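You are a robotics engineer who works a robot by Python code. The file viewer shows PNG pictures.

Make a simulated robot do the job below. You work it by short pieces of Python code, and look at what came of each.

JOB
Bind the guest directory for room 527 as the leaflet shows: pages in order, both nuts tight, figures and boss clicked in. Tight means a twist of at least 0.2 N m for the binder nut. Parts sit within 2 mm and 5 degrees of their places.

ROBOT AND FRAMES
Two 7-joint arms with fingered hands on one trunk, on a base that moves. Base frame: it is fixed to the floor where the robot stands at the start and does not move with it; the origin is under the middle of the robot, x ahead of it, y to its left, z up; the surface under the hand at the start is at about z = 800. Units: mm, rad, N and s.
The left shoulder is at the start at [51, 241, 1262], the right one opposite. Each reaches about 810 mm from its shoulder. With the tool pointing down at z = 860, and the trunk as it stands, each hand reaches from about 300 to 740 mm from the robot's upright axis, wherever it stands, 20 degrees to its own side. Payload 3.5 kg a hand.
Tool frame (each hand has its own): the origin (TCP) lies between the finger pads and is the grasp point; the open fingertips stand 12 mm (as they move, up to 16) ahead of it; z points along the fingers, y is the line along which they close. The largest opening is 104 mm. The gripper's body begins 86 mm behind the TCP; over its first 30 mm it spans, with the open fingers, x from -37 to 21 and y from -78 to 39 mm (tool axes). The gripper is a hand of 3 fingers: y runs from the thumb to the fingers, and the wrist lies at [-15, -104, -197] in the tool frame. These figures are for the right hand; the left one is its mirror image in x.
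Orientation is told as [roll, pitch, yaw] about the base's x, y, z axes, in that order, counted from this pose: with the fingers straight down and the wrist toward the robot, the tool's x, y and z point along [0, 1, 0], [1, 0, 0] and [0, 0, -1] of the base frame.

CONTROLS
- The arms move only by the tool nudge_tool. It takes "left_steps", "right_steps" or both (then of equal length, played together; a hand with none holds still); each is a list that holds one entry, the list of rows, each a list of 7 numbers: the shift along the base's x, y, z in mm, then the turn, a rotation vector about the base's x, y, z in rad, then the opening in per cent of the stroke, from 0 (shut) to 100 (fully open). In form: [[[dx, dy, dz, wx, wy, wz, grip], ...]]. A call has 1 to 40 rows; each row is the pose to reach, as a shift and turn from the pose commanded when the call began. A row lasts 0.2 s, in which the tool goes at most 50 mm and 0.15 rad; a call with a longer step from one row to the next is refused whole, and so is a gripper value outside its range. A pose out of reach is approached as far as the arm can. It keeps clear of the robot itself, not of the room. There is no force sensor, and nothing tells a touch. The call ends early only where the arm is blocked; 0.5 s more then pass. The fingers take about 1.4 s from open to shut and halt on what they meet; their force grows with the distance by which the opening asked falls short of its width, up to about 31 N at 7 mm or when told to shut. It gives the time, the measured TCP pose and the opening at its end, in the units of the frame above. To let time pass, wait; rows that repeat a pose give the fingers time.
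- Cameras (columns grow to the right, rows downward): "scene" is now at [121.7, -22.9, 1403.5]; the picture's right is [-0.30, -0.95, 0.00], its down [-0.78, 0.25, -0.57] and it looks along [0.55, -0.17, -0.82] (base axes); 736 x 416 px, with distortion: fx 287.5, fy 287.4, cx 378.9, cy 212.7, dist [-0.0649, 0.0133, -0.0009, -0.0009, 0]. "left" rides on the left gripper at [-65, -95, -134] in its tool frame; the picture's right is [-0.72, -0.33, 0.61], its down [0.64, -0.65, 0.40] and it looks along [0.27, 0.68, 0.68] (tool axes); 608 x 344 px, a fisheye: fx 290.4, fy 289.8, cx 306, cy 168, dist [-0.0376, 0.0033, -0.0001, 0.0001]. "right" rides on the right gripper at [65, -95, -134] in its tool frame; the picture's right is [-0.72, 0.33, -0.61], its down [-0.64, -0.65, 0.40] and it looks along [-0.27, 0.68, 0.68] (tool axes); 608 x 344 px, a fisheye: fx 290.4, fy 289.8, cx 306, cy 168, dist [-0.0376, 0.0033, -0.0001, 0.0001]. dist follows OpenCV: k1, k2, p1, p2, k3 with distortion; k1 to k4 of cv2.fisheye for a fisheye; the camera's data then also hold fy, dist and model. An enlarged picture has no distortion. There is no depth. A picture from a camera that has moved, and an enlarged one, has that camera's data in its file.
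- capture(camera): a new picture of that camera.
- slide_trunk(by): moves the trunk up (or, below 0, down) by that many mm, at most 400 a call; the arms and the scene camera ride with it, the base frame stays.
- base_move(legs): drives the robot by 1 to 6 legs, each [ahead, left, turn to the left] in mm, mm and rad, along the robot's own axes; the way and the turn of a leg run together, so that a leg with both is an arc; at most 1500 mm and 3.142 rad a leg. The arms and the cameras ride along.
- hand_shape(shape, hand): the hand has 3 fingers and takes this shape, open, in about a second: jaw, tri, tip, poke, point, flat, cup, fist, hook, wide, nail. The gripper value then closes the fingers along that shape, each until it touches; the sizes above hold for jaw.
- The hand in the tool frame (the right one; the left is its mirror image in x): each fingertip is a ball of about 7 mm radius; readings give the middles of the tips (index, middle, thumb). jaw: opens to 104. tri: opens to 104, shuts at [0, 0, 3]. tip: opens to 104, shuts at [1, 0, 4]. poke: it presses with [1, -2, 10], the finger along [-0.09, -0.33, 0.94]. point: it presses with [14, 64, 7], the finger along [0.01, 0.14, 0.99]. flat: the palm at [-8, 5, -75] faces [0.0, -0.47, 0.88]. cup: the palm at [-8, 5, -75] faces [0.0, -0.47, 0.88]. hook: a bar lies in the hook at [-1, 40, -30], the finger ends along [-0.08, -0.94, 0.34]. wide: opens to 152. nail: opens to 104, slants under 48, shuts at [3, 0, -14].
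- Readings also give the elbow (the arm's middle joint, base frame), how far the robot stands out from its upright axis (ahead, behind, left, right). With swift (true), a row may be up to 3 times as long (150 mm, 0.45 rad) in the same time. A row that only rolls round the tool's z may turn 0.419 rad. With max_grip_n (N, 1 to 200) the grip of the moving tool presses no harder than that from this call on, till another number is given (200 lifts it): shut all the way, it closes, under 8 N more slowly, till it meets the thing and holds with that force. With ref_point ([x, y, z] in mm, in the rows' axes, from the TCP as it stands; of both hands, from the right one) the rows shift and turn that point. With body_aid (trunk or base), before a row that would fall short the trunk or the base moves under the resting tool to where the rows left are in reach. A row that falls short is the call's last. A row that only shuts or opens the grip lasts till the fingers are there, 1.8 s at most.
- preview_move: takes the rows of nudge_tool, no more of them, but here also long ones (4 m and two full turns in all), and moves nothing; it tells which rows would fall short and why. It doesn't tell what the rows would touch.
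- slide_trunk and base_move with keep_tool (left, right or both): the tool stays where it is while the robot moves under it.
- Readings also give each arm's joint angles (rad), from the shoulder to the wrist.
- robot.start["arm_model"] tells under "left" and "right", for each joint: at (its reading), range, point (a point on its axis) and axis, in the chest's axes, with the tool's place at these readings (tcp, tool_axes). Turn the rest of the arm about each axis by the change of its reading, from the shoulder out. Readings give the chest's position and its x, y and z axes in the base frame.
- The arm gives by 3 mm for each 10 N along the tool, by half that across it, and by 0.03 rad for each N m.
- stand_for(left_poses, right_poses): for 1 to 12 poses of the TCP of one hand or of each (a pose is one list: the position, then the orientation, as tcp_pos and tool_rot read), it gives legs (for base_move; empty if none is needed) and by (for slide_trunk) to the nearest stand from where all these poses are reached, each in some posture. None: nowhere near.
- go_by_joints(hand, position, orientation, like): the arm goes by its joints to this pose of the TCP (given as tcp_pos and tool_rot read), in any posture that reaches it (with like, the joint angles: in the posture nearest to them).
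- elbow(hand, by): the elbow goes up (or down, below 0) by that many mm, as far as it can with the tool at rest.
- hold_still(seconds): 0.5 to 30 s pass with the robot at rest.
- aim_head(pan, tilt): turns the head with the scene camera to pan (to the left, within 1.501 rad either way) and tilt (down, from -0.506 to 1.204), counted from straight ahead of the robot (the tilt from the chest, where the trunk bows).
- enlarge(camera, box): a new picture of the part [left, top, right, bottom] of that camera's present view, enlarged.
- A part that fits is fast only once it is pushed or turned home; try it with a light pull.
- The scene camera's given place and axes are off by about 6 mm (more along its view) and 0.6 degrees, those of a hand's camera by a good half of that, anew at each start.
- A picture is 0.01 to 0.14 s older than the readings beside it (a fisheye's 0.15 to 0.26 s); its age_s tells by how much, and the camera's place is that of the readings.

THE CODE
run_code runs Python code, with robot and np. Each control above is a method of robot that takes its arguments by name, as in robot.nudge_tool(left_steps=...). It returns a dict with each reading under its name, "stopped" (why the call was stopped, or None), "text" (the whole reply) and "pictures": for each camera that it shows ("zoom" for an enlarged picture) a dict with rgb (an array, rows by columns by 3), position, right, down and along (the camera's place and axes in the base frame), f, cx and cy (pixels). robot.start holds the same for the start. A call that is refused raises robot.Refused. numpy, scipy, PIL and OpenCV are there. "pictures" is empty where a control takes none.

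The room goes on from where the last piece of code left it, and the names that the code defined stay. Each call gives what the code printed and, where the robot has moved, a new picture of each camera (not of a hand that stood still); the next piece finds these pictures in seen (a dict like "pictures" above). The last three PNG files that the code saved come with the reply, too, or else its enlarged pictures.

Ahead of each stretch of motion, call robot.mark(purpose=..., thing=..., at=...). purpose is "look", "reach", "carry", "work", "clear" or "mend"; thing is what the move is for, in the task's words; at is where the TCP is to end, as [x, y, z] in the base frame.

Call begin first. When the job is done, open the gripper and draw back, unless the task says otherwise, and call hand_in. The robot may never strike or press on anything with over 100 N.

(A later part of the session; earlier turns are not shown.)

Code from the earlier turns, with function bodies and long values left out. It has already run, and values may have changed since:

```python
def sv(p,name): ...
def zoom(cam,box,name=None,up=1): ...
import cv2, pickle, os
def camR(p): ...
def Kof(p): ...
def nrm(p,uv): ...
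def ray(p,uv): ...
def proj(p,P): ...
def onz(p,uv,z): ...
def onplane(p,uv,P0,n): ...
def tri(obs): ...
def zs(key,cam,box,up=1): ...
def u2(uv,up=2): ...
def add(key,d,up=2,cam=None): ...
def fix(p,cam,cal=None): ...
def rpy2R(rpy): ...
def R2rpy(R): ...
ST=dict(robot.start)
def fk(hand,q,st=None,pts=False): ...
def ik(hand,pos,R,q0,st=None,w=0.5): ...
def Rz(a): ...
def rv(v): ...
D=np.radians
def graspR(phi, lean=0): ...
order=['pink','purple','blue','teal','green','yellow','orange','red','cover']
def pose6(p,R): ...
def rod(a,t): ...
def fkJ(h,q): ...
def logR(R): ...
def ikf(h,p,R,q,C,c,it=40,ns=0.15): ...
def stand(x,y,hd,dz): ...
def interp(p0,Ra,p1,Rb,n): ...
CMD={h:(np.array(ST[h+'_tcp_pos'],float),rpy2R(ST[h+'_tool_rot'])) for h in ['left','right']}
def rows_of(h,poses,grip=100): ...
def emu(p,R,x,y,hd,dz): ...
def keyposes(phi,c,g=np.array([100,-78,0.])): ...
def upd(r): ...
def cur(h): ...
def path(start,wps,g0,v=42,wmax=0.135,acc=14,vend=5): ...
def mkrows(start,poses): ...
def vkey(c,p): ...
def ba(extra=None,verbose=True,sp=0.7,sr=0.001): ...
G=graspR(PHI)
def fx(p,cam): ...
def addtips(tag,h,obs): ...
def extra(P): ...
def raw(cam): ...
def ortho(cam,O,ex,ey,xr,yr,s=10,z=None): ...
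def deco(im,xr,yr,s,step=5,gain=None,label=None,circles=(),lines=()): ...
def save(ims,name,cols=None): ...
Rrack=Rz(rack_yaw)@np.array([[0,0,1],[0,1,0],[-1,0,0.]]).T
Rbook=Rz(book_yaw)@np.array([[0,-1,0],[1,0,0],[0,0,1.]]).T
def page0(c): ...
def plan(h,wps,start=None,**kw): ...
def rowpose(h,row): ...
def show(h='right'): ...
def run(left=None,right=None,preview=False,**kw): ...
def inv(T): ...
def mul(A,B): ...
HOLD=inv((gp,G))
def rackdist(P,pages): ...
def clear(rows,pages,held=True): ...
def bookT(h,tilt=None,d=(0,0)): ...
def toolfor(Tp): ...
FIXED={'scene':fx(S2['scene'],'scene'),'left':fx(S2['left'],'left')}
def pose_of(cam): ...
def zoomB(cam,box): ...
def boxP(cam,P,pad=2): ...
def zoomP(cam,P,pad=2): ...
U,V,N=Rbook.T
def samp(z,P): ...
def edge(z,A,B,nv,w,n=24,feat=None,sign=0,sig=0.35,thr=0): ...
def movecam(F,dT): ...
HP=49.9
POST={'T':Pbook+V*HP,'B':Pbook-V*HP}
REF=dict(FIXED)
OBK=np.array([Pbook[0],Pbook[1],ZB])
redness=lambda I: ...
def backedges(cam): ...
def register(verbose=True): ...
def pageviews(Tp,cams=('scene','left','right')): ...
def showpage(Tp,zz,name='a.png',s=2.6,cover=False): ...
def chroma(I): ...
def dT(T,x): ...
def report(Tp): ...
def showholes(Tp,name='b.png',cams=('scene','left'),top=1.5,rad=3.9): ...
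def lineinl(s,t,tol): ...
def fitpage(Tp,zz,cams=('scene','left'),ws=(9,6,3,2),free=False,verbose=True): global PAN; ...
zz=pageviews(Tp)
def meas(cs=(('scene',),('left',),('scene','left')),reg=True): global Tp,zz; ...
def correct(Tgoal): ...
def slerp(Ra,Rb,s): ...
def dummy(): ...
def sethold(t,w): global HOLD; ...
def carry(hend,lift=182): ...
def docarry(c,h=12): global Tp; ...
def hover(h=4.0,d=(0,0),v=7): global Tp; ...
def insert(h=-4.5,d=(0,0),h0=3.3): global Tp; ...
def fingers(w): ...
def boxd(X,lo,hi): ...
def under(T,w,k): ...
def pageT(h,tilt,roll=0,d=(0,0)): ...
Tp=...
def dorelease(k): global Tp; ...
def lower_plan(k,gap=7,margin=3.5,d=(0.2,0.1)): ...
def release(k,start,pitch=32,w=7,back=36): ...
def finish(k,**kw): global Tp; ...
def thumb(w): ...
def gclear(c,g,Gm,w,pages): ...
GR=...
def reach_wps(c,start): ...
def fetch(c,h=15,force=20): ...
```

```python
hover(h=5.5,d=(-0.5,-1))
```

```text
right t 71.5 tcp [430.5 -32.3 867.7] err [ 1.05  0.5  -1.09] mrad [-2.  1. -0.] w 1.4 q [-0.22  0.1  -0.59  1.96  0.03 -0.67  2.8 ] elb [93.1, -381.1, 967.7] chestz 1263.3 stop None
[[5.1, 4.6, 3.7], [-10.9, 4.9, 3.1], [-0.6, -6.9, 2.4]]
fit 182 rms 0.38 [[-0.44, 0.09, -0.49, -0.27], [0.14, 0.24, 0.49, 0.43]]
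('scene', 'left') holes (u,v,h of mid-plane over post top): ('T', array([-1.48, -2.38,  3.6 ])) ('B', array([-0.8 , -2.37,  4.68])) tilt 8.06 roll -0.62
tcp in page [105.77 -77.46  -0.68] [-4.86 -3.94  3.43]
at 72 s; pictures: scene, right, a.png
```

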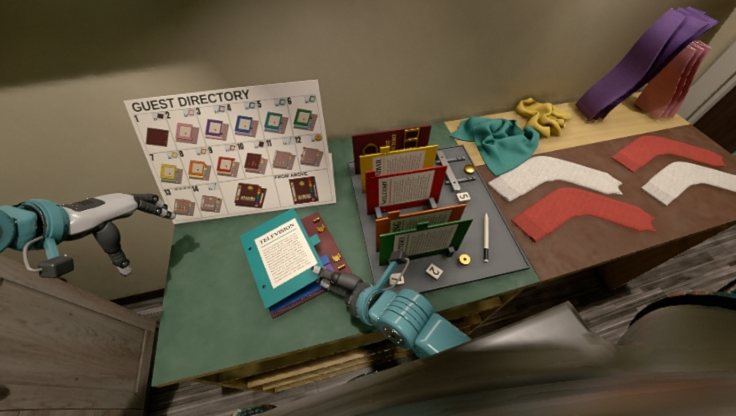

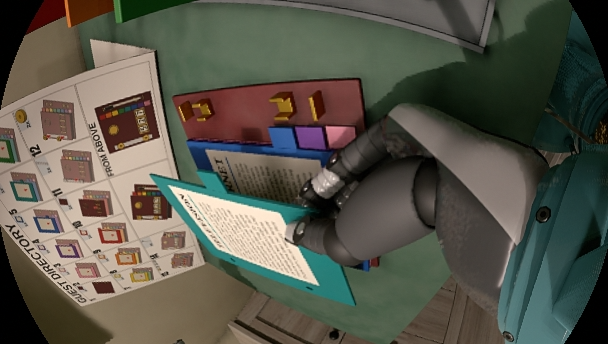

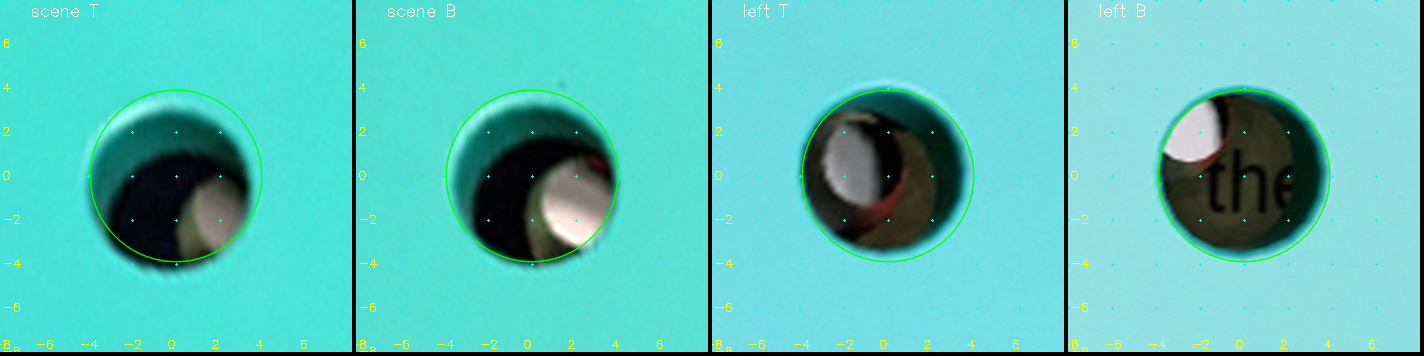

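```python
def holeh(): return [((Tp[0]+Tp[1][:,1]*s*HP-POST[k])@Rbook) for k,s in (('T',1),('B',-1))]
def thread(k,**kw):
    T=correct(bookT(-4.5)); print('under',under(T,0,k))
    if under(T,0,k)<2: return
    insert(**kw); H=holeh()
    if max(H[0][2],H[1][2])<-2.0 and max(np.hypot(*x[:2]) for x in H)<1.5:
        os.replace('a.png','b.png'); finish(k)
thread(3,d=(0,0.2))
```

```text
under 9.48068254242287
right t 73.3 tcp [431.3 -32.5 856.3] err [ 0.05  0.22 -2.9 ] mrad [-2.  0.  2.] w 1.4 q [-0.22  0.1  -0.58  1.91  0.03 -0.62  2.8 ] elb [91.8, -380.7, 967.9] chestz 1263.3 stop None
[[5.1, 4.6, 3.7], [-10.9, 4.9, 3.1], [-0.6, -6.9, 2.4]]
fit 182 rms 0.52 [[-0.51, 0.01, -0.72, -0.41], [0.19, 0.29, 0.93, 0.51]]
('scene', 'left') holes (u,v,h of mid-plane over post top): ('T', array([ 0.01, -0.25, -4.68])) ('B', array([ 0.25, -0.25, -4.96])) tilt 8.44 roll 0.16
tcp in page [105.13 -78.28  -2.69] [-4.98 -3.95  3.01]
tilt 12.5 gap 12.0 clear [8.47 7.08 5.5  3.78]
[848.66 845.72 842.65 839.84 838.05 838.05 838.05 838.05 838.05]
[99. 29. 99.  2.]
13 rows; every row is in reach
right t 76.4 tcp [412.2 -64.2 837.7] err [-0.07  0.28 -0.35] mrad [-1. -3.  2.] w 11.1 q [ 0.01  0.05 -0.63  2.02  0.08 -1.57  2.92] elb [158.9, -353.9, 957.9] chestz 1262.9 stop None
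flat would be -32.77547368081673
reg scene [ 0.45 -0.26] mrad -0.0 inl 87 / 89
reg left [ 0.57 -0.29] mrad -1.2 inl 90 / 120
fit 190 rms 0.14 [[-0.21, 0.21, -0.09, -0.04], [-0.05, 0.06, 0.04, 0.07]]
('scene', 'left') holes (u,v,h of mid-plane over post top): ('T', array([  0.14,  -0.4 , -33.52])) ('B', array([ -0.37,  -0.4 , -33.55])) tilt 0.52 roll 0.01
tcp in page [ 127.37 -107.15   21.53] [34.15  1.86  0.24]
at 76 s; pictures: scene, right, b.png, a.png
```

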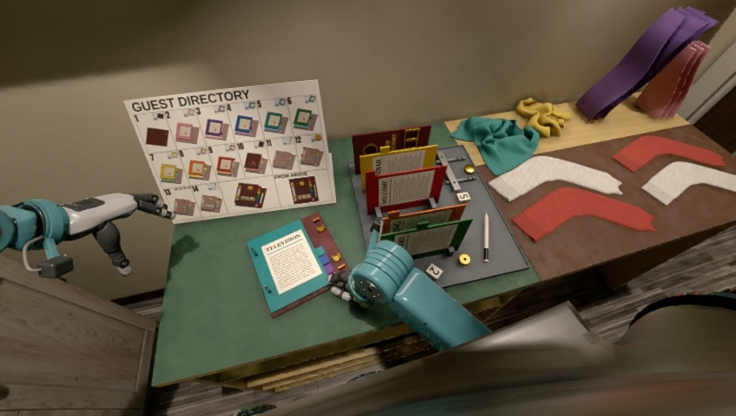

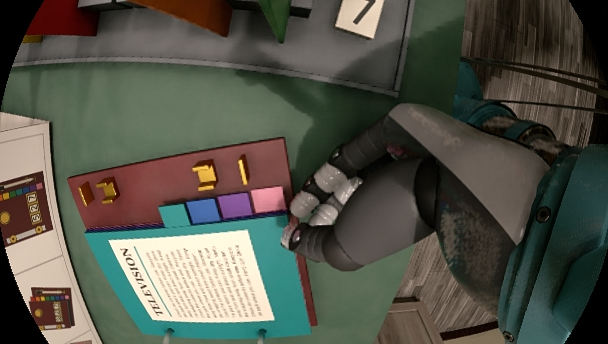

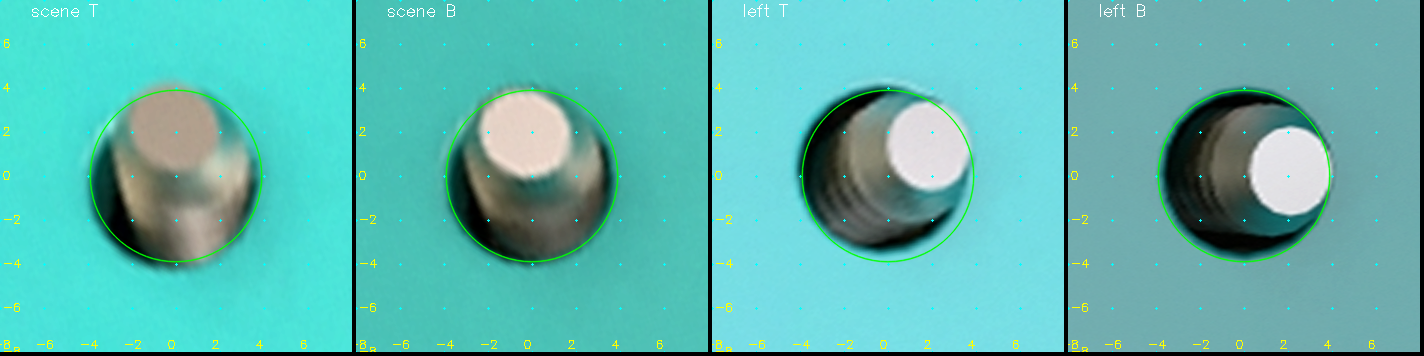

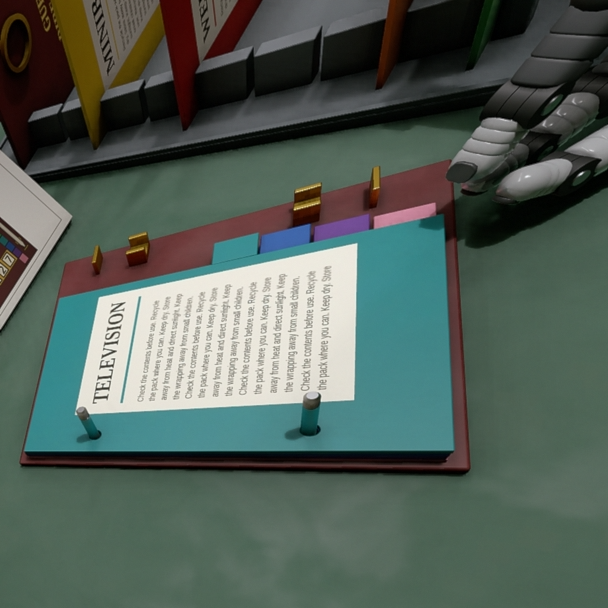

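```python
sethold([103.5,-76.5,0],[-3,-2.5,1.5])
fetch('green',h=17)
```

```text
hand clearance [44. 51. 67. 83. 62. 45. 35. 29. 32. 37. 45. 49. 57. 58. 55. 52. 51. 53. 47. 27. 12.  8.  4.  4.]
24 rows; every row is in reach
right t 82.3 tcp [ 469.4 -334.4  927.4] err [-0.03 -0.05  0.14] mrad [ 1. -1.  5.] w 0.1 q [-0.49  0.8   0.26  2.05  1.58 -0.67  0.19] elb [116.0, -587.1, 1073.8] chestz 1263.9 stop None
[[5.7, 6.1, 4.4], [-10.6, 6.4, 3.9], [0.2, -8.6, 2.9]]
[23.  6. 72. 36.]
27 rows; right hand would fall short: row 12, 13, 14, 15, 16, 17, 18 (row 12: joint 4 at its end (1 is at the shoulder); short by 10.0 mm and 0.07 rad; another posture of the arm reaches the last pose; with body_aid the robot looks for a place from which the rows are in reach)
at 82 s; pictures: scene, right, b.png
```

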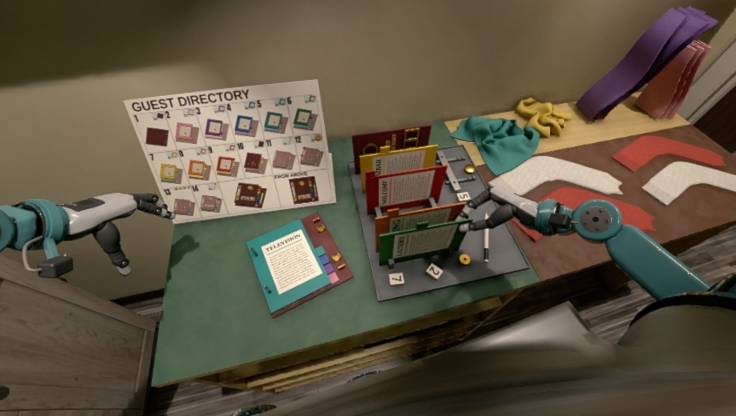

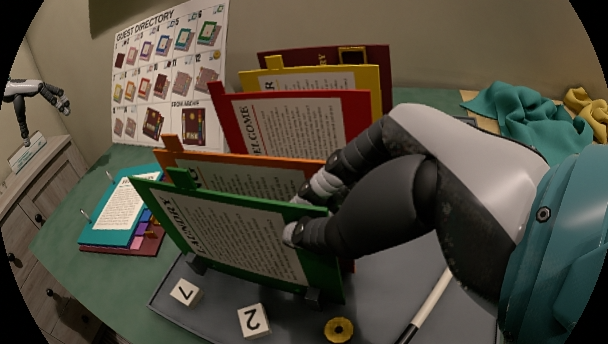

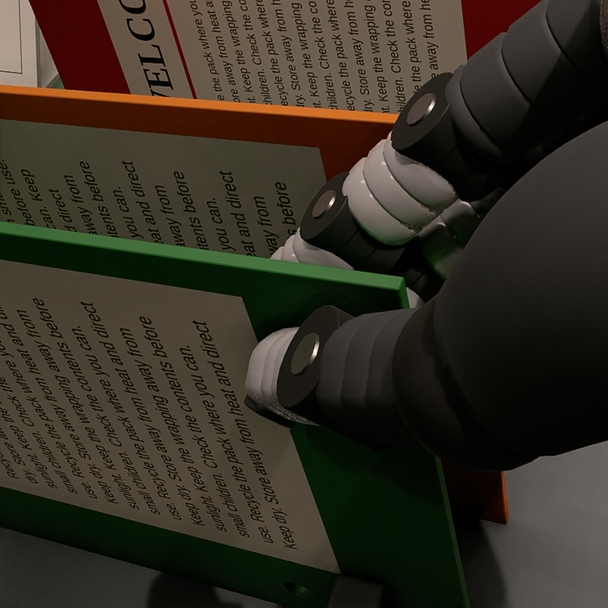

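```python
def carry(hend,lift=182):
    p,R=CMD['right']; pe,Re=toolfor(bookT(hend)); top=p+[0,0,lift]
    mid=np.array([490,-90,1040.]); b=(top+mid)/2; b[0]=max(b[0],528); b[2]+=3
    return plan('right',[dict(p=p+[0,0,26],R=R,v=12,r=5),dict(p=top,R=R,r=25),dict(p=b,R=slerp(R,Re,0.47),r=120),dict(p=mid,R=Re,r=60),dict(p=pe+[6,0,75],R=Re,r=40),dict(p=pe+[0,0,8],R=Re,v=25,r=4),dict(p=pe,R=Re,v=5)],vend=2)
docarry('green',17)
```

```text
[23.  6. 72. 36.]
27 rows; every row is in reach
right t 88.0 tcp [431.7 -28.4 878.6] err [-0.4   1.36 -1.38] mrad [ 1. -6. -0.] w 0.2 q [-0.16  0.11 -0.61  2.02  0.06 -0.84  2.82] elb [113.2, -379.6, 965.9] chestz 1264.2 stop None
[[4.9, 5.7, 3.1], [-12.6, 4.1, 2.5], [-0.4, -6.3, 2.3]]
('scene',) holes (u,v,h of mid-plane over post top): ('T', array([-8.28, -9.19, 12.07])) ('B', array([-2.98, -8.8 , 19.09])) tilt 5.81 roll -4.03
('left',) holes (u,v,h of mid-plane over post top): ('T', array([-8.27, -7.16, 13.  ])) ('B', array([-3.36, -6.83, 19.41])) tilt 6.5 roll -3.68
fit 190 rms 0.83 [[-0.5, -0.3, -1.61, -0.59], [0.51, 0.34, 1.22, 0.75]]
('scene', 'left') holes (u,v,h of mid-plane over post top): ('T', array([-7.73, -8.16, 11.62])) ('B', array([-2.65, -7.85, 17.71])) tilt 6.94 roll -3.5
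tcp in page [103.21 -74.46  -1.67] [-2.08 -3.32  3.05]
at 88 s; pictures: scene, right, a.png
```

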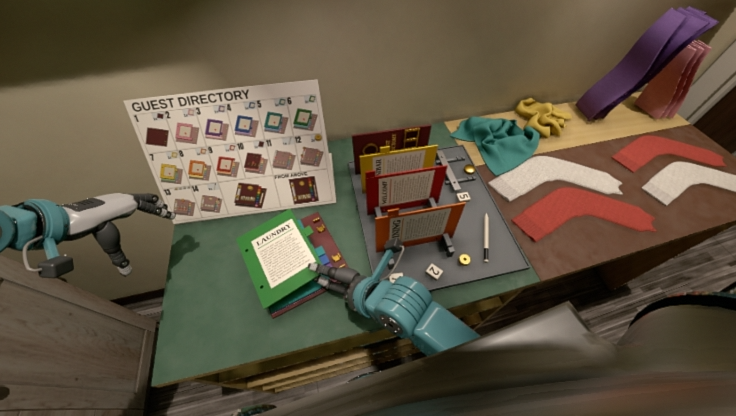

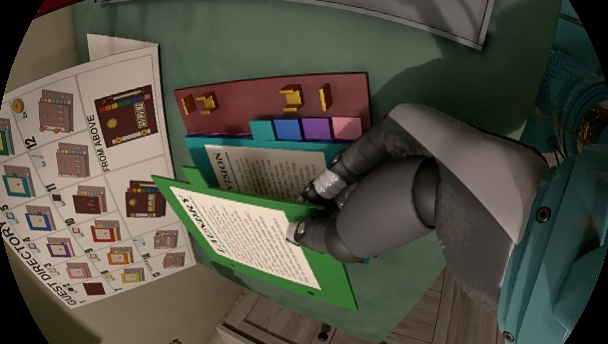

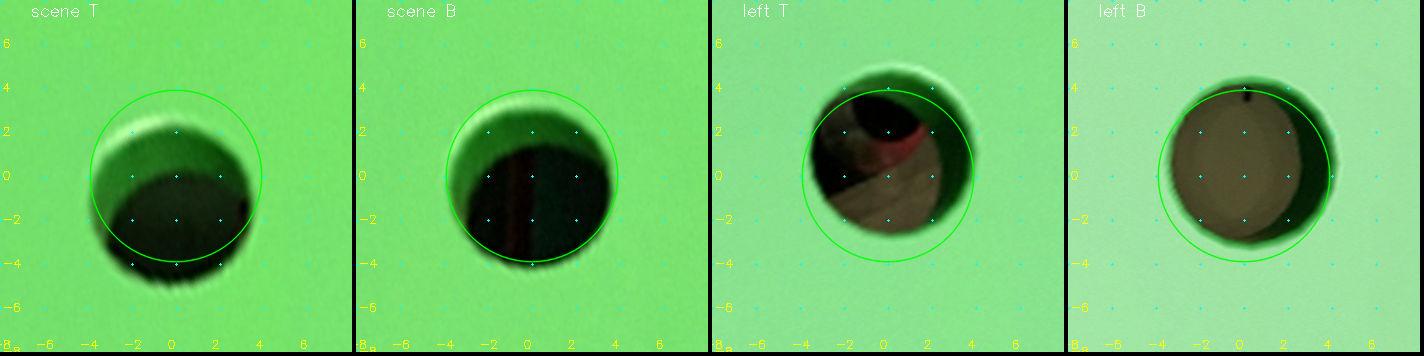

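```python
hover(h=5,d=(0,-0.5)); register()
```

```text
right t 89.4 tcp [433.4 -30.  865.5] err [-0.34  0.5  -2.17] mrad [-3. -2. -2.] w 0.1 q [-0.2   0.08 -0.61  1.95 -0.05 -0.72  2.85] elb [97.5, -375.5, 965.1] chestz 1263.7 stop None
[[4.9, 5.7, 3.1], [-12.6, 4.1, 2.5], [-0.4, -6.3, 2.3]]
fit 184 rms 0.32 [[-0.17, 0.47, 0.2, -0.07], [-0.39, 0.07, -0.05, -0.05]]
('scene', 'left') holes (u,v,h of mid-plane over post top): ('T', array([0.31, 1.38, 2.81])) ('B', array([-0.25,  1.38,  2.46])) tilt 7.9 roll 0.21
tcp in page [104.64 -76.14   0.18] [-1.59 -2.99  2.91]
reg scene [ 0.48 -0.29] mrad 0.4 inl 65 / 66
reg left [ 0.32 -0.12] mrad 2.1 inl 31 / 44
at 89 s; pictures: scene, right, a.png
```

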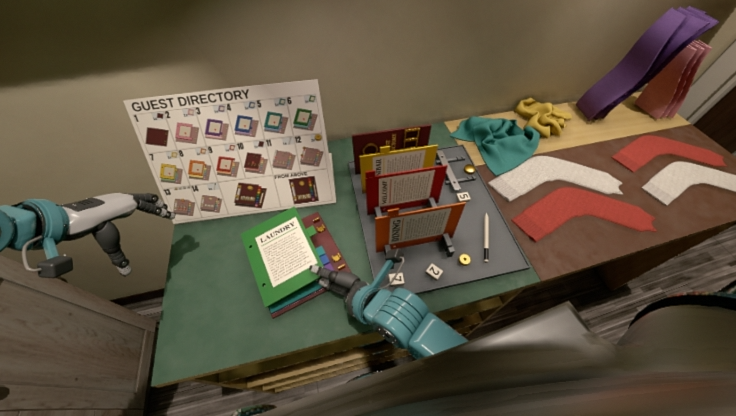

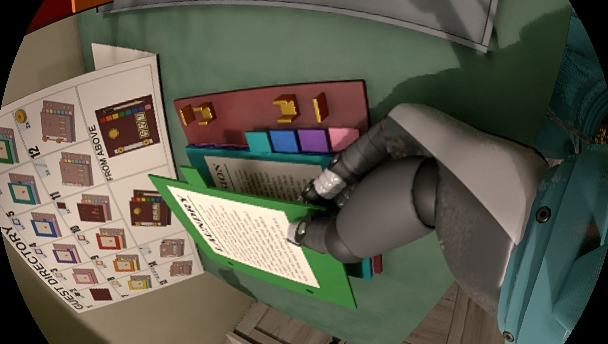

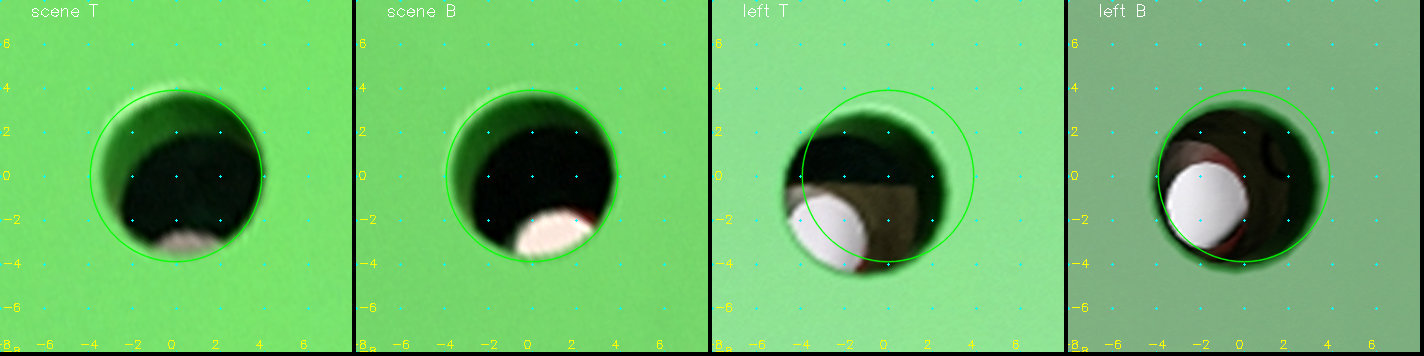

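```python
def setreg(cam,du,dv,th=0):
    Q=Rz(th); FIXED[cam]=movecam(REF[cam],(OBK+U*du+V*dv-Q@OBK,Q))
setreg('left',0.58,-0.27); setreg('scene',0.42,-0.27,0.0005)
def meas(cs=(('scene','left'),),reg=False):
    global Tp,zz
    if reg: register(False)
    zz=pageviews(Tp,('scene','left'))
    for c in cs:
        T1=fitpage(Tp,zz,cams=c,verbose=len(c)>1); print(c,end=' '); report(T1)
    Tp=T1; H2=mul(inv(cur('right')),Tp); print('tcp in page',inv(H2)[0],np.degrees(logR(H2[1]@HOLD[1].T)))
meas()
thread(4,d=(0,0.1),h0=2.6)
```

```text
fit 185 rms 0.3 [[-0.1, 0.48, 0.3, 0.09], [-0.36, 0.0, -0.28, -0.14]]
('scene', 'left') holes (u,v,h of mid-plane over post top): ('T', array([0.34, 1.24, 3.13])) ('B', array([-0.5 ,  1.24,  2.76])) tilt 7.9 roll 0.21
tcp in page [104.92 -75.71  -0.16] [-1.61 -2.83  2.92]
under 9.85475216238612
right t 91.2 tcp [433.2 -32.3 859. ] err [-0.63 -1.08 -1.69] mrad [-3. -4. -1.] w 0.1 q [-0.2   0.09 -0.61  1.93 -0.04 -0.7   2.84] elb [101.6, -377.9, 965.8] chestz 1263.7 stop None
[[4.5, 5.7, 2.5], [-12.6, 4.1, 2.5], [-0.4, -6.3, 2.3]]
fit 183 rms 0.34 [[-0.17, 0.33, 0.32, -0.05], [-0.16, 0.05, -0.74, 0.14]]
('scene', 'left') holes (u,v,h of mid-plane over post top): ('T', array([-0.12,  0.17, -2.92])) ('B', array([ 0.64,  0.19, -4.9 ])) tilt 8.24 roll 1.14
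tcp in page [105.62 -77.15   0.75] [-0.85 -3.06  2.17]
tilt 12.5 gap 8.0 clear [8.91 7.76 6.15 3.82]
[850.14 847.62 844.99 842.58 841.05 841.05 841.05 841.05 841.05]
[99. 43. 99.  8.]
13 rows; every row is in reach
right t 94.4 tcp [413.4 -61.8 840.6] err [-0.56  0.76 -0.45] mrad [ 2. -0.  3.] w 12.4 q [ 0.02  0.05 -0.63  2.02  0.09 -1.58  2.92] elb [163.8, -350.8, 960.2] chestz 1264.1 stop None
flat would be -29.77547368081673
reg scene [ 0.67 -0.34] mrad 0.3 inl 67 / 71
reg left [ 0.83 -0.4 ] mrad -0.4 inl 90 / 92
fit 191 rms 0.15 [[-0.25, 0.18, -0.08, -0.04], [-0.0, 0.07, 0.04, 0.12]]
('scene', 'left') holes (u,v,h of mid-plane over post top): ('T', array([  0.85,  -0.4 , -30.47])) ('B', array([ -0.3 ,  -0.4 , -30.47])) tilt 0.49 roll 0.0
tcp in page [ 125.88 -104.33   21.42] [34.58  3.81 -0.97]
at 94 s; pictures: scene, right, b.png, a.png
```

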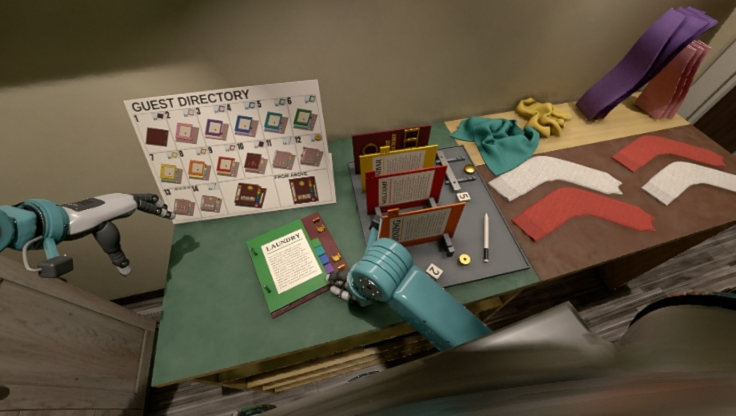

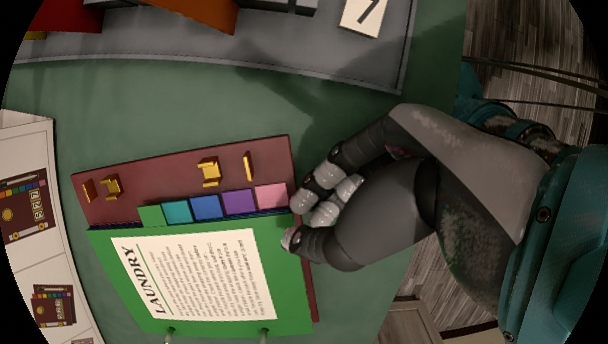

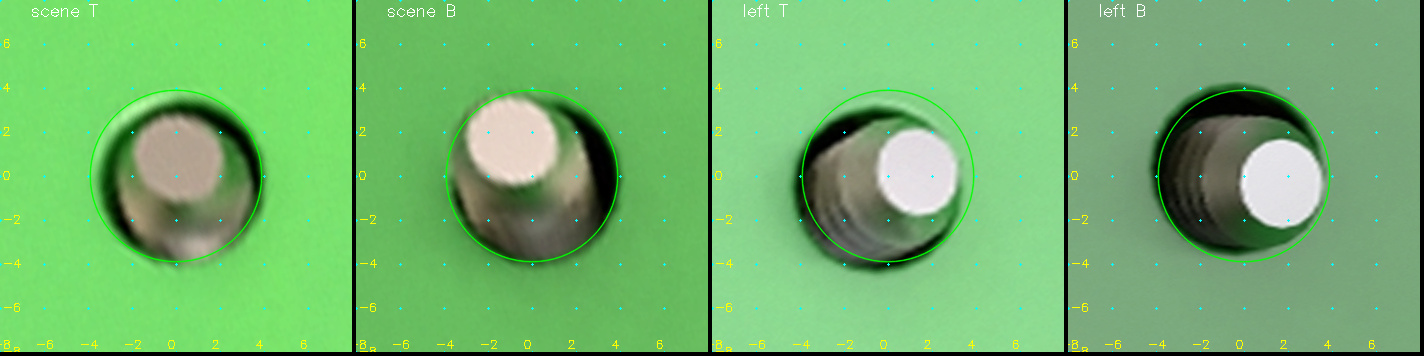

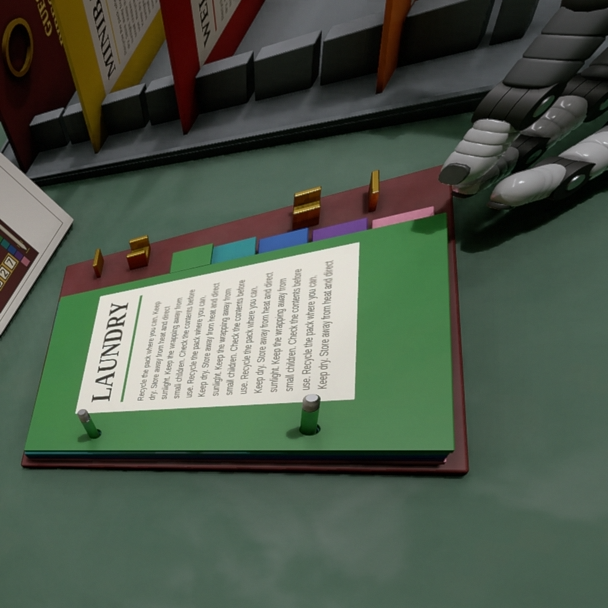

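```python
def docarry(c,h=12):
    global Tp
    rr=carry(h); cl=clear(rr,order[order.index(c)+1:]) if c!='cover' else np.full((4,1),99); print(cl.min(1))
    if run(right=rr,preview=True) and cl[0].min()>10:
        robot.mark(purpose='carry',thing=c+(' page' if c!='cover' else ' (front)'),at=list(map(float,toolfor(bookT(-6))[0]))); run(right=rr); print(ST['right_fingertips'])
        Tp=bookT(h)
        if c!='cover': meas(); showholes(Tp,'a.png')
sethold([105,-77,0],[-2.5,-3,2.0])
fetch('yellow',h=15)
```

```text
hand clearance [45. 52. 68. 81. 56. 36. 26. 22. 24. 38. 55. 69. 65. 59. 58. 59. 66. 73. 62. 50. 43. 37. 35. 35.]
24 rows; every row is in reach
right t 100.3 tcp [ 682.8 -316.1  926.4] err [ 0.21 -0.26 -1.81] mrad [0. 0. 1.] w 0.0 q [ 0.5   0.65 -0.17  1.22  1.54 -0.92  0.05] elb [313.0, -505.7, 1050.8] chestz 1264.3 stop None
[[5.6, 5.7, 4.3], [-11.4, 6.5, 3.9], [0.0, -6.5, 3.0]]
[30. 35. 71. 34.]
27 rows; every row is in reach
right t 106.2 tcp [431.7 -30.9 875.8] err [-0.52  0.42 -2.39] mrad [-5. -0. -1.] w 0.0 q [-0.19  0.07 -0.58  2.01  0.04 -0.86  2.77] elb [104.9, -371.9, 964.5] chestz 1264.5 stop None
[[7.2, 6.6, 4.5], [-12.3, 7.0, 4.5], [-0.8, -6.2, 2.8]]
fit 161 rms 0.5 [[-0.3, -0.07, None, -0.39], [0.22, 0.24, -0.35, 0.95]]
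('scene', 'left') holes (u,v,h of mid-plane over post top): ('T', array([ 1.03, -0.83,  6.27])) ('B', array([ 2.06, -0.75,  2.53])) tilt 13.81 roll 2.15
tcp in page [104.27 -76.66   0.84] [-1.28 -0.52 -5.87]
at 106 s; pictures: scene, right, b.png, a.png
```

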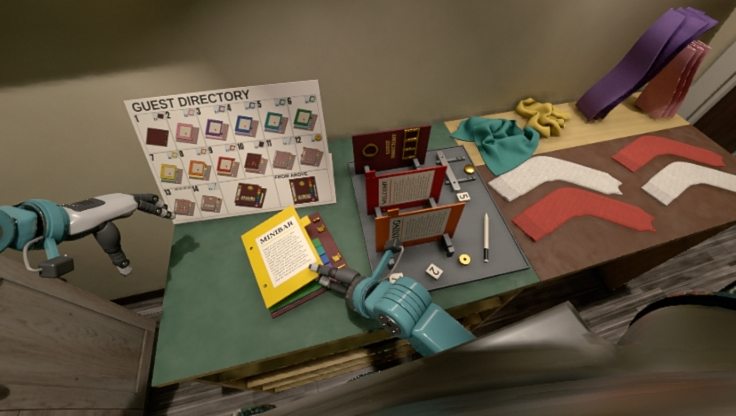

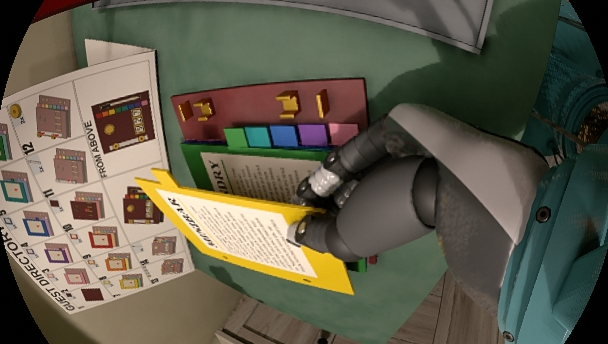

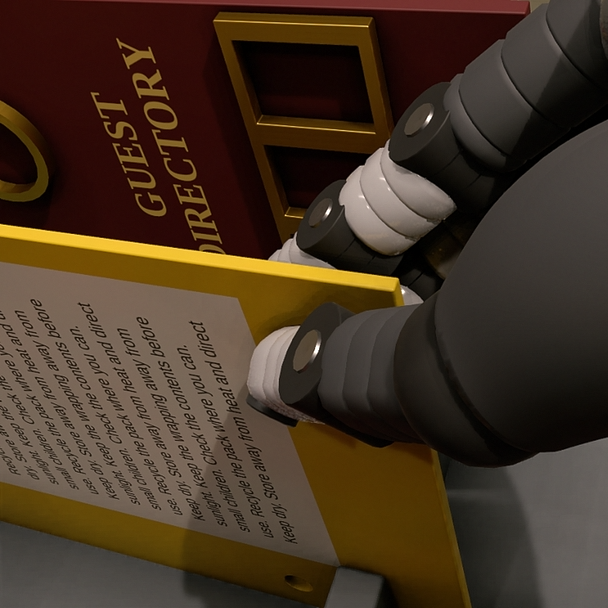

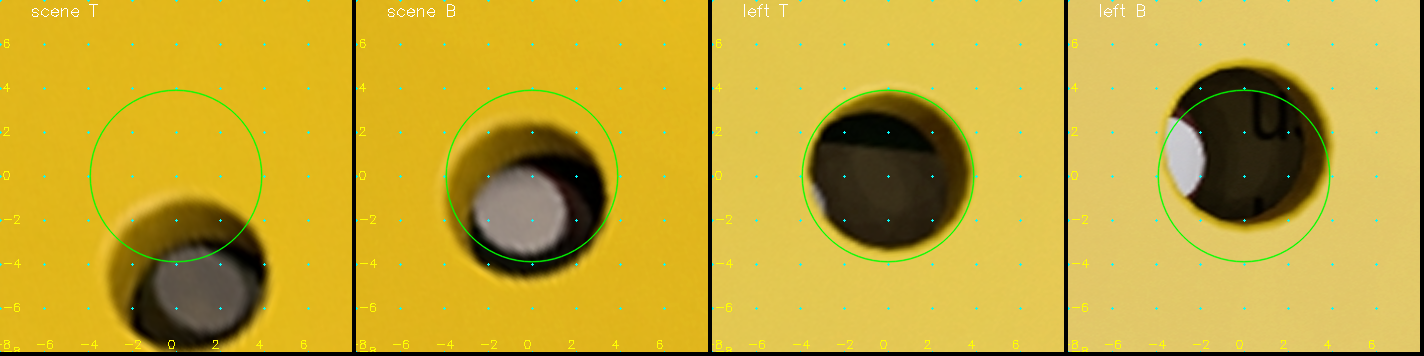

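```python
upd(robot.hold_still(seconds=0.5)); print(ST['right_fingertips']); meas(); showholes(Tp,'a.png')
```

```text
[[6.9, 5.1, 3.9], [-11.1, 6.7, 4.0], [-0.8, -6.2, 2.8]]
fit 187 rms 0.26 [[-0.34, 0.16, -0.3, -0.16], [-0.08, 0.24, 0.26, 0.23]]
('scene', 'left') holes (u,v,h of mid-plane over post top): ('T', array([ 1.83, -0.42,  4.64])) ('B', array([ 2.28, -0.39,  2.5 ])) tilt 13.83 roll 1.23
tcp in page [104.31 -76.77   0.68] [-2.09 -0.37 -5.34]
at 107 s; pictures: scene, a.png
```

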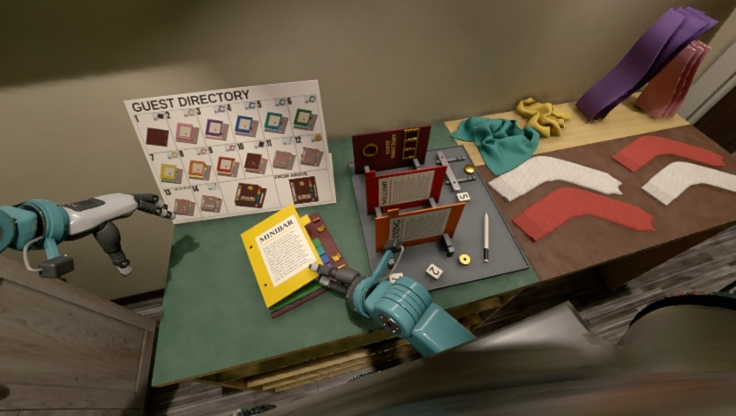

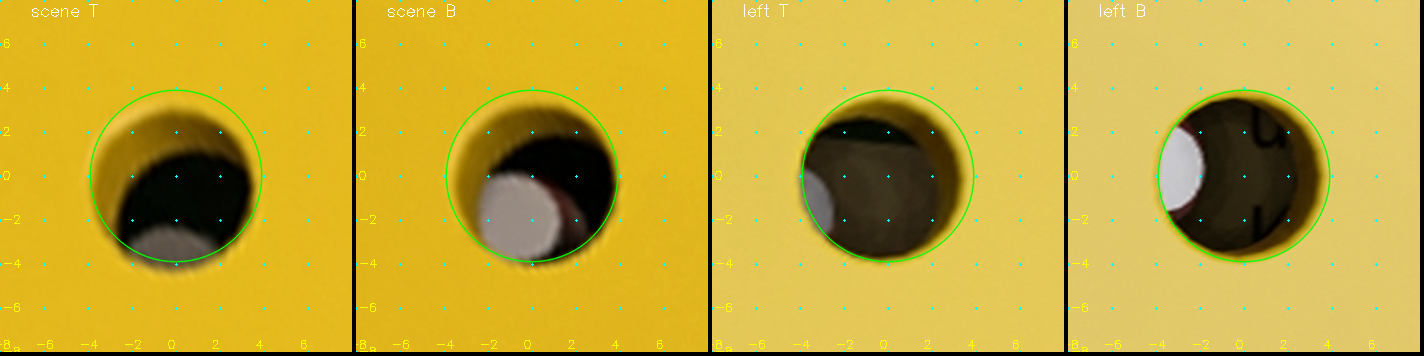

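```python
TILT=D(8.5); thread(5,d=(0,0),h0=3.2)
```

```text
under 8.661246203696539
right t 109.2 tcp [432.8 -30.8 860.6] err [ 0.2   0.07 -1.6 ] mrad [-5. -3. -0.] w 0.0 q [-0.18  0.1  -0.57  1.95  0.17 -0.77  2.77] elb [107.2, -376.1, 965.1] chestz 1264.5 stop None
[[8.3, 5.1, 3.9], [-10.6, 6.2, 4.4], [0.2, -7.6, 2.4]]
fit 187 rms 0.36 [[-0.42, 0.09, -0.55, -0.22], [0.05, 0.23, 0.45, 0.26]]
('scene', 'left') holes (u,v,h of mid-plane over post top): ('T', array([ 1.2 , -0.05, -3.97])) ('B', array([ 1.15, -0.05, -3.79])) tilt 9.21 roll -0.11
tcp in page [103.79 -76.18  -0.86] [-2.66 -0.37 -5.7 ]
tilt 12.5 gap 10.5 clear [7.38 5.61 3.62]
[853.57 850.93 848.18 845.66 844.05 844.05 844.05 844.05 844.05]
[99. 46. 99. 12.]
12 rows; every row is in reach
right t 112.1 tcp [411.2 -61.8 844.3] err [-2.23  0.26  0.25] mrad [ 1. -5. -2.] w 13.0 q [ 0.04  0.07 -0.65  2.03  0.1  -1.59  2.96] elb [169.2, -355.2, 958.2] chestz 1263.2 stop None
flat would be -26.77547368081673
reg scene [ 0.66 -0.4 ] mrad 0.4 inl 78 / 93
reg left [ 0.76 -0.36] mrad -0.2 inl 90 / 119
fit 190 rms 0.15 [[-0.24, 0.22, -0.11, -0.06], [-0.04, 0.07, 0.08, 0.08]]
('scene', 'left') holes (u,v,h of mid-plane over post top): ('T', array([  0.67,  -0.36, -27.57])) ('B', array([ -0.48,  -0.35, -27.66])) tilt 0.51 roll 0.05
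tcp in page [ 125.25 -106.4    22.32] [34.05  4.06 -1.21]
at 112 s; pictures: scene, right, b.png, a.png
```

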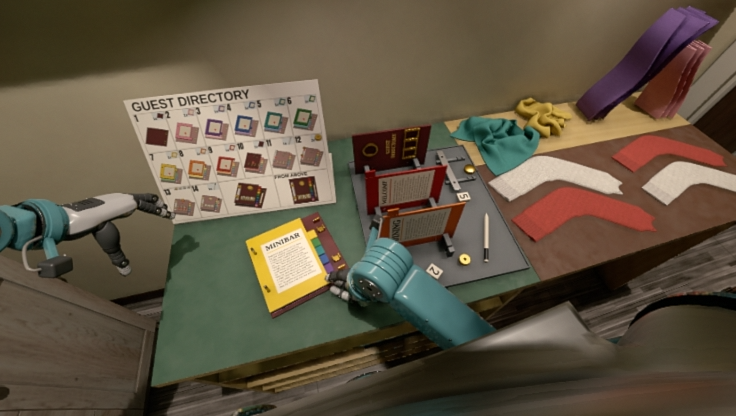

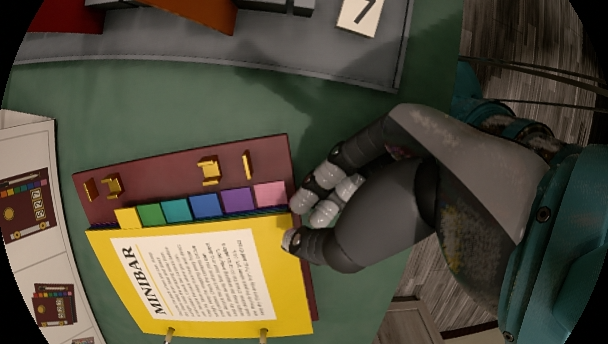

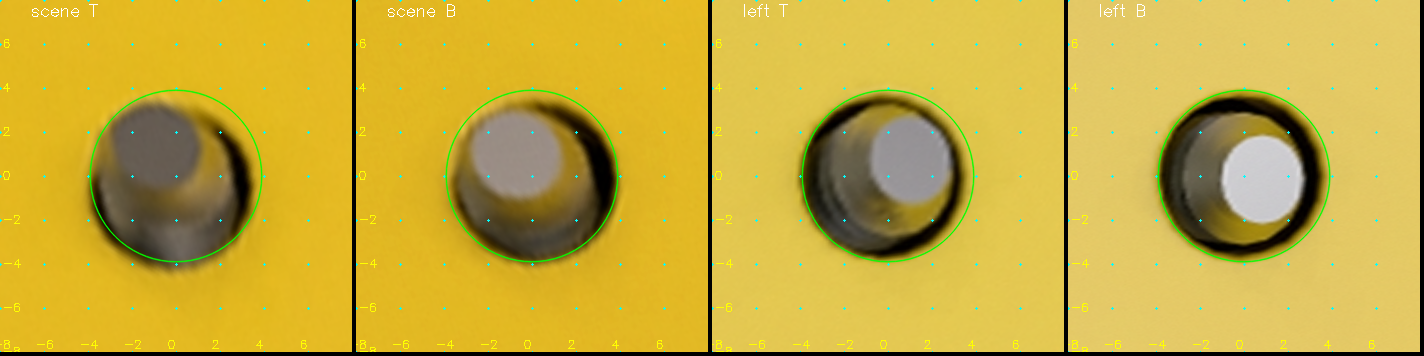

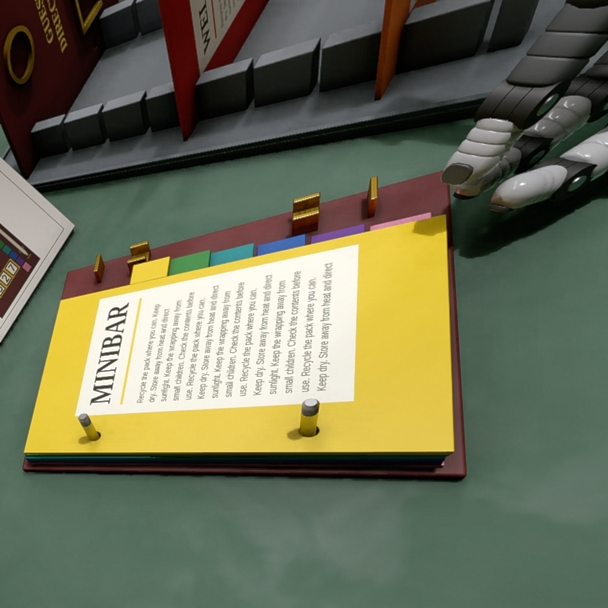

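```python
sethold([104,-76.5,0],[-2.7,-2,-1.0])
fetch('orange',h=18)
```

```text
hand clearance [135. 142. 154. 171. 154. 136. 121. 110. 105. 102. 102. 105. 106. 103. 100.  99.  98.  98.  94.  85.  77.  72.  70.  70.]
24 rows; every row is in reach
right t 118.0 tcp [ 504.9 -330.5  927.2] err [-0.4   0.7  -0.13] mrad [ 1.  1. -3.] w 0.0 q [-0.33  0.84  0.15  1.95  1.58 -0.68  0.23] elb [151.2, -587.5, 1069.1] chestz 1263.4 stop None
[[5.7, 6.4, 4.2], [-11.3, 6.5, 4.2], [-0.6, -7.7, 2.8]]
[93. 70. 73. 39.]
27 rows; every row is in reach
right t 123.9 tcp [431.6 -30.  879.6] err [-0.64  0.1  -2.35] mrad [-4. -4. -1.] w 0.0 q [-0.16  0.09 -0.58  2.03  0.11 -0.9   2.78] elb [113.8, -377.8, 964.5] chestz 1263.7 stop None
[[5.5, 6.8, 3.0], [-12.6, 6.3, 3.9], [-1.5, -6.5, 2.3]]
fit 185 rms 0.33 [[-0.42, 0.2, -0.36, -0.25], [-0.03, 0.26, 0.42, 0.28]]
('scene', 'left') holes (u,v,h of mid-plane over post top): ('T', array([-1.77, -3.35,  6.3 ])) ('B', array([-0.51, -3.08, 13.41])) tilt 9.38 roll -4.09
tcp in page [103.91 -76.47  -1.24] [-3.67 -1.31  1.91]
at 124 s; pictures: scene, right, b.png, a.png
```

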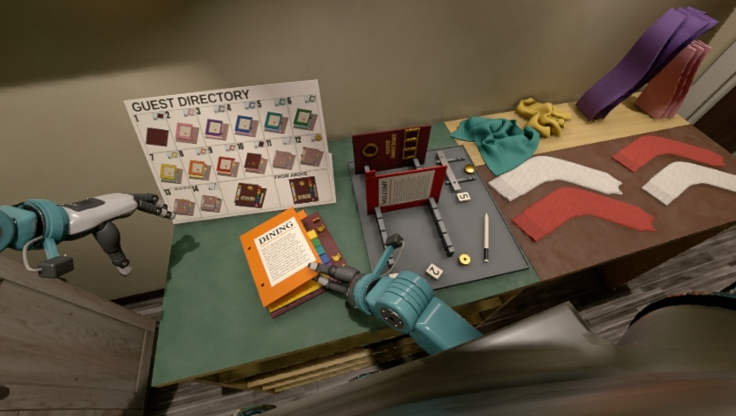

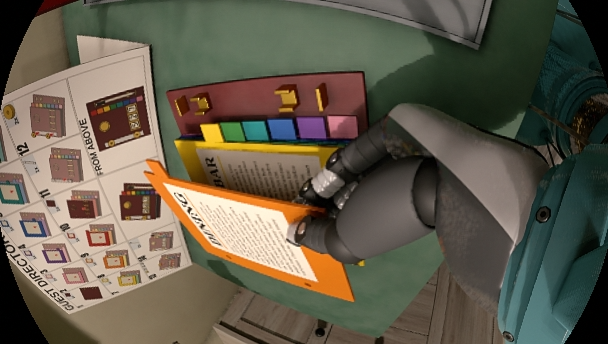

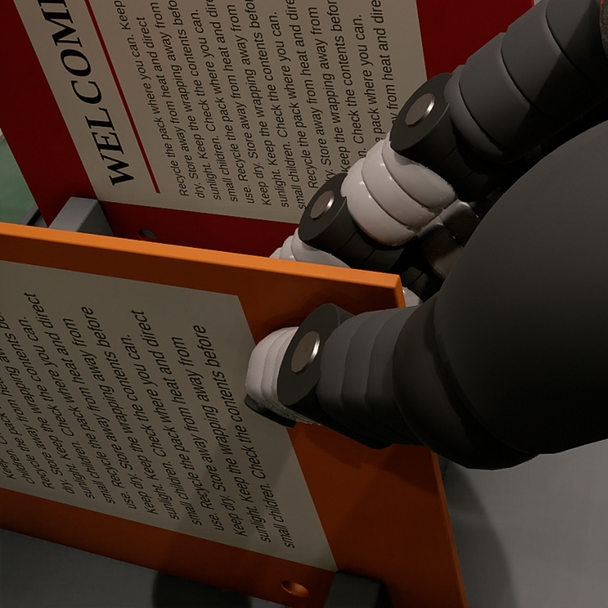

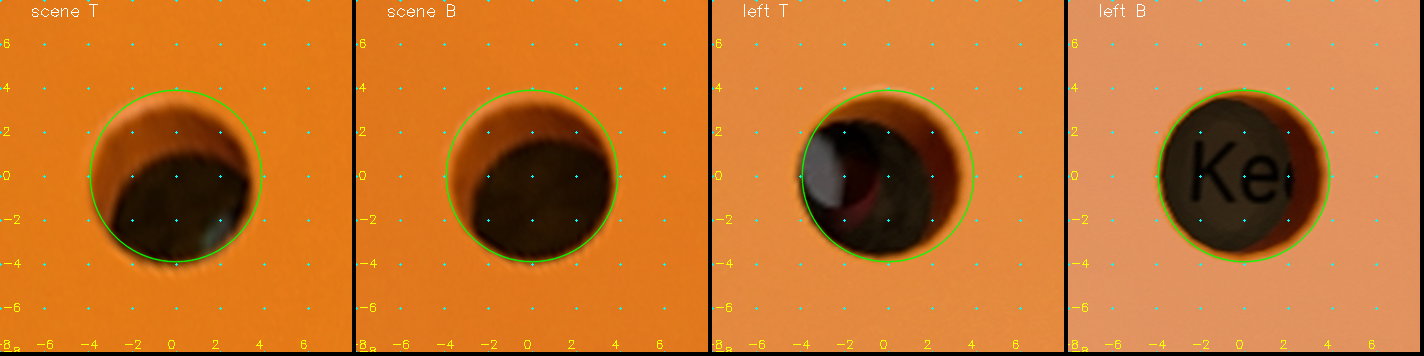

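```python
TILT=D(9)
def insert(h=-4.5,d=(0,0),h0=3.3):
    global Tp
    T0=correct(bookT(h0,d=d)); s=CMD['right']; n=int(np.clip(np.ceil(np.linalg.norm(T0[0]-s[0])/2.5),2,5))
    L=[(p,R,0) for p,R in interp(*s,*T0,n)]
    L+=[(T0[0]+[0,0,-z],T0[1],0) for z in np.array([0.1,0.28,0.5,0.75,0.95,1])*(h0-h)]
    run(right=mkrows(s,L)); print(ST['right_fingertips']); Tp=bookT(0); meas(); showholes(Tp,'a.png')
thread(6,d=(-0.2,0),h0=3.8)
```

```text
under 5.313307181409131
right t 126.3 tcp [433.7 -28.9 862. ] err [1.03 1.15 0.52] mrad [ 0. -1. -5.] w 0.0 q [-0.19  0.1  -0.58  1.94  0.1  -0.71  2.77] elb [105.3, -383.1, 963.1] chestz 1263.6 stop None
[[5.5, 6.8, 3.0], [-12.3, 4.5, 3.1], [-1.5, -6.5, 2.3]]
fit 183 rms 0.36 [[-0.47, 0.1, -0.45, -0.26], [0.04, 0.23, 0.42, 0.35]]
('scene', 'left') holes (u,v,h of mid-plane over post top): ('T', array([-4.19, -2.79,  1.07])) ('B', array([-1.46, -2.76,  1.25])) tilt 6.99 roll -0.1
tcp in page [103.85 -74.79  -0.51] [-2.52 -2.92  3.35]
at 126 s; pictures: scene, right, a.png
```

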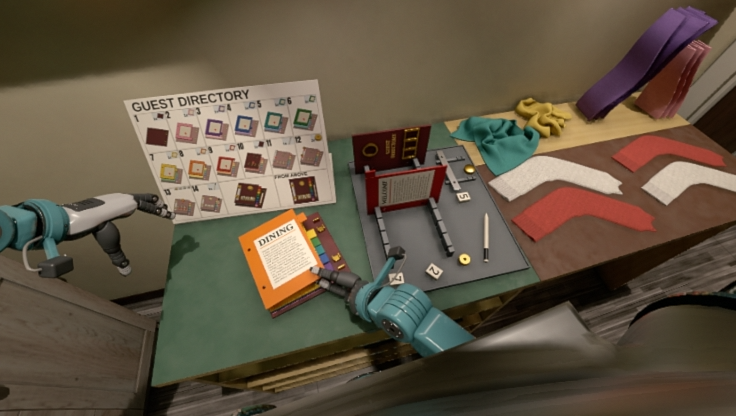

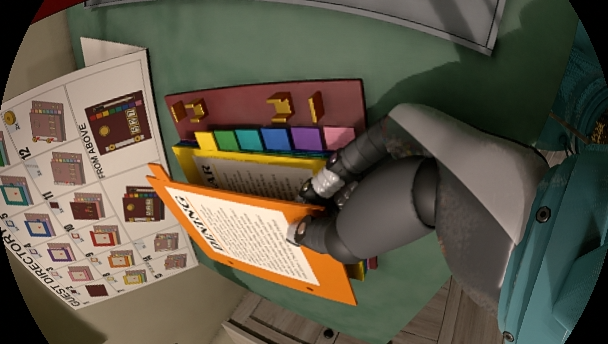

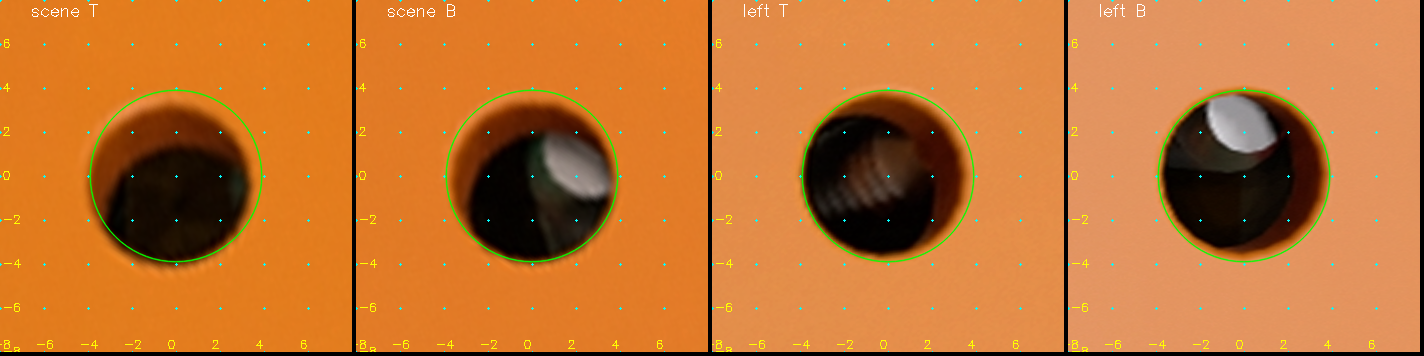

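```python
def slide(k,gain=1.0,dz=0,auto=True):
    global Tp
    H=holeh(); c=(H[0]+H[1])/2; th=np.arctan2(H[0][0]-H[1][0],2*HP)*gain; Q=Rz(th); s=CMD['right']; c0=Tp[0]
    T=(c0+Q@(s[0]-c0)-(U*c[0]+V*c[1])*gain+[0,0,dz],Q@s[1]); n=int(np.clip(np.ceil(max(np.hypot(*x[:2]) for x in H)/1.3),2,5))
    L=[(p,R,0) for p,R in interp(*s,*T,n)]; L.append((T[0]-[0,0,0.5],T[1],0))
    run(right=mkrows(s,L)); print(ST['right_fingertips']); Tp=bookT(-1,np.arcsin(Tp[1][2,0]))
    (meas if k<8 else measC)(); showholes(Tp,'a.png'); H=holeh()
    if auto and max(H[0][2],H[1][2])<-2.0 and max(np.hypot(*x[:2]) for x in H)<1.5:
        os.replace('a.png','b.png'); finish(k)
slide(6)
```

```text
right t 127.7 tcp [432.4 -31.2 861.5] err [-0.5  -0.39  0.52] mrad [-2.  2.  1.] w 0.0 q [-0.21  0.08 -0.57  1.94  0.07 -0.7   2.78] elb [94.7, -375.1, 962.8] chestz 1263.6 stop None
[[4.5, 5.9, 2.8], [-11.5, 5.1, 3.4], [-1.5, -6.5, 2.3]]
fit 183 rms 0.48 [[-0.5, 0.16, -0.75, -0.24], [0.07, 0.22, 0.67, 0.33]]
('scene', 'left') holes (u,v,h of mid-plane over post top): ('T', array([-1.67, -2.24,  1.  ])) ('B', array([-0.53, -2.23,  1.93])) tilt 5.65 roll -0.53
tcp in page [104.73 -75.85   0.44] [-1.89 -3.21  4.61]
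at 128 s; pictures: scene, a.png
```

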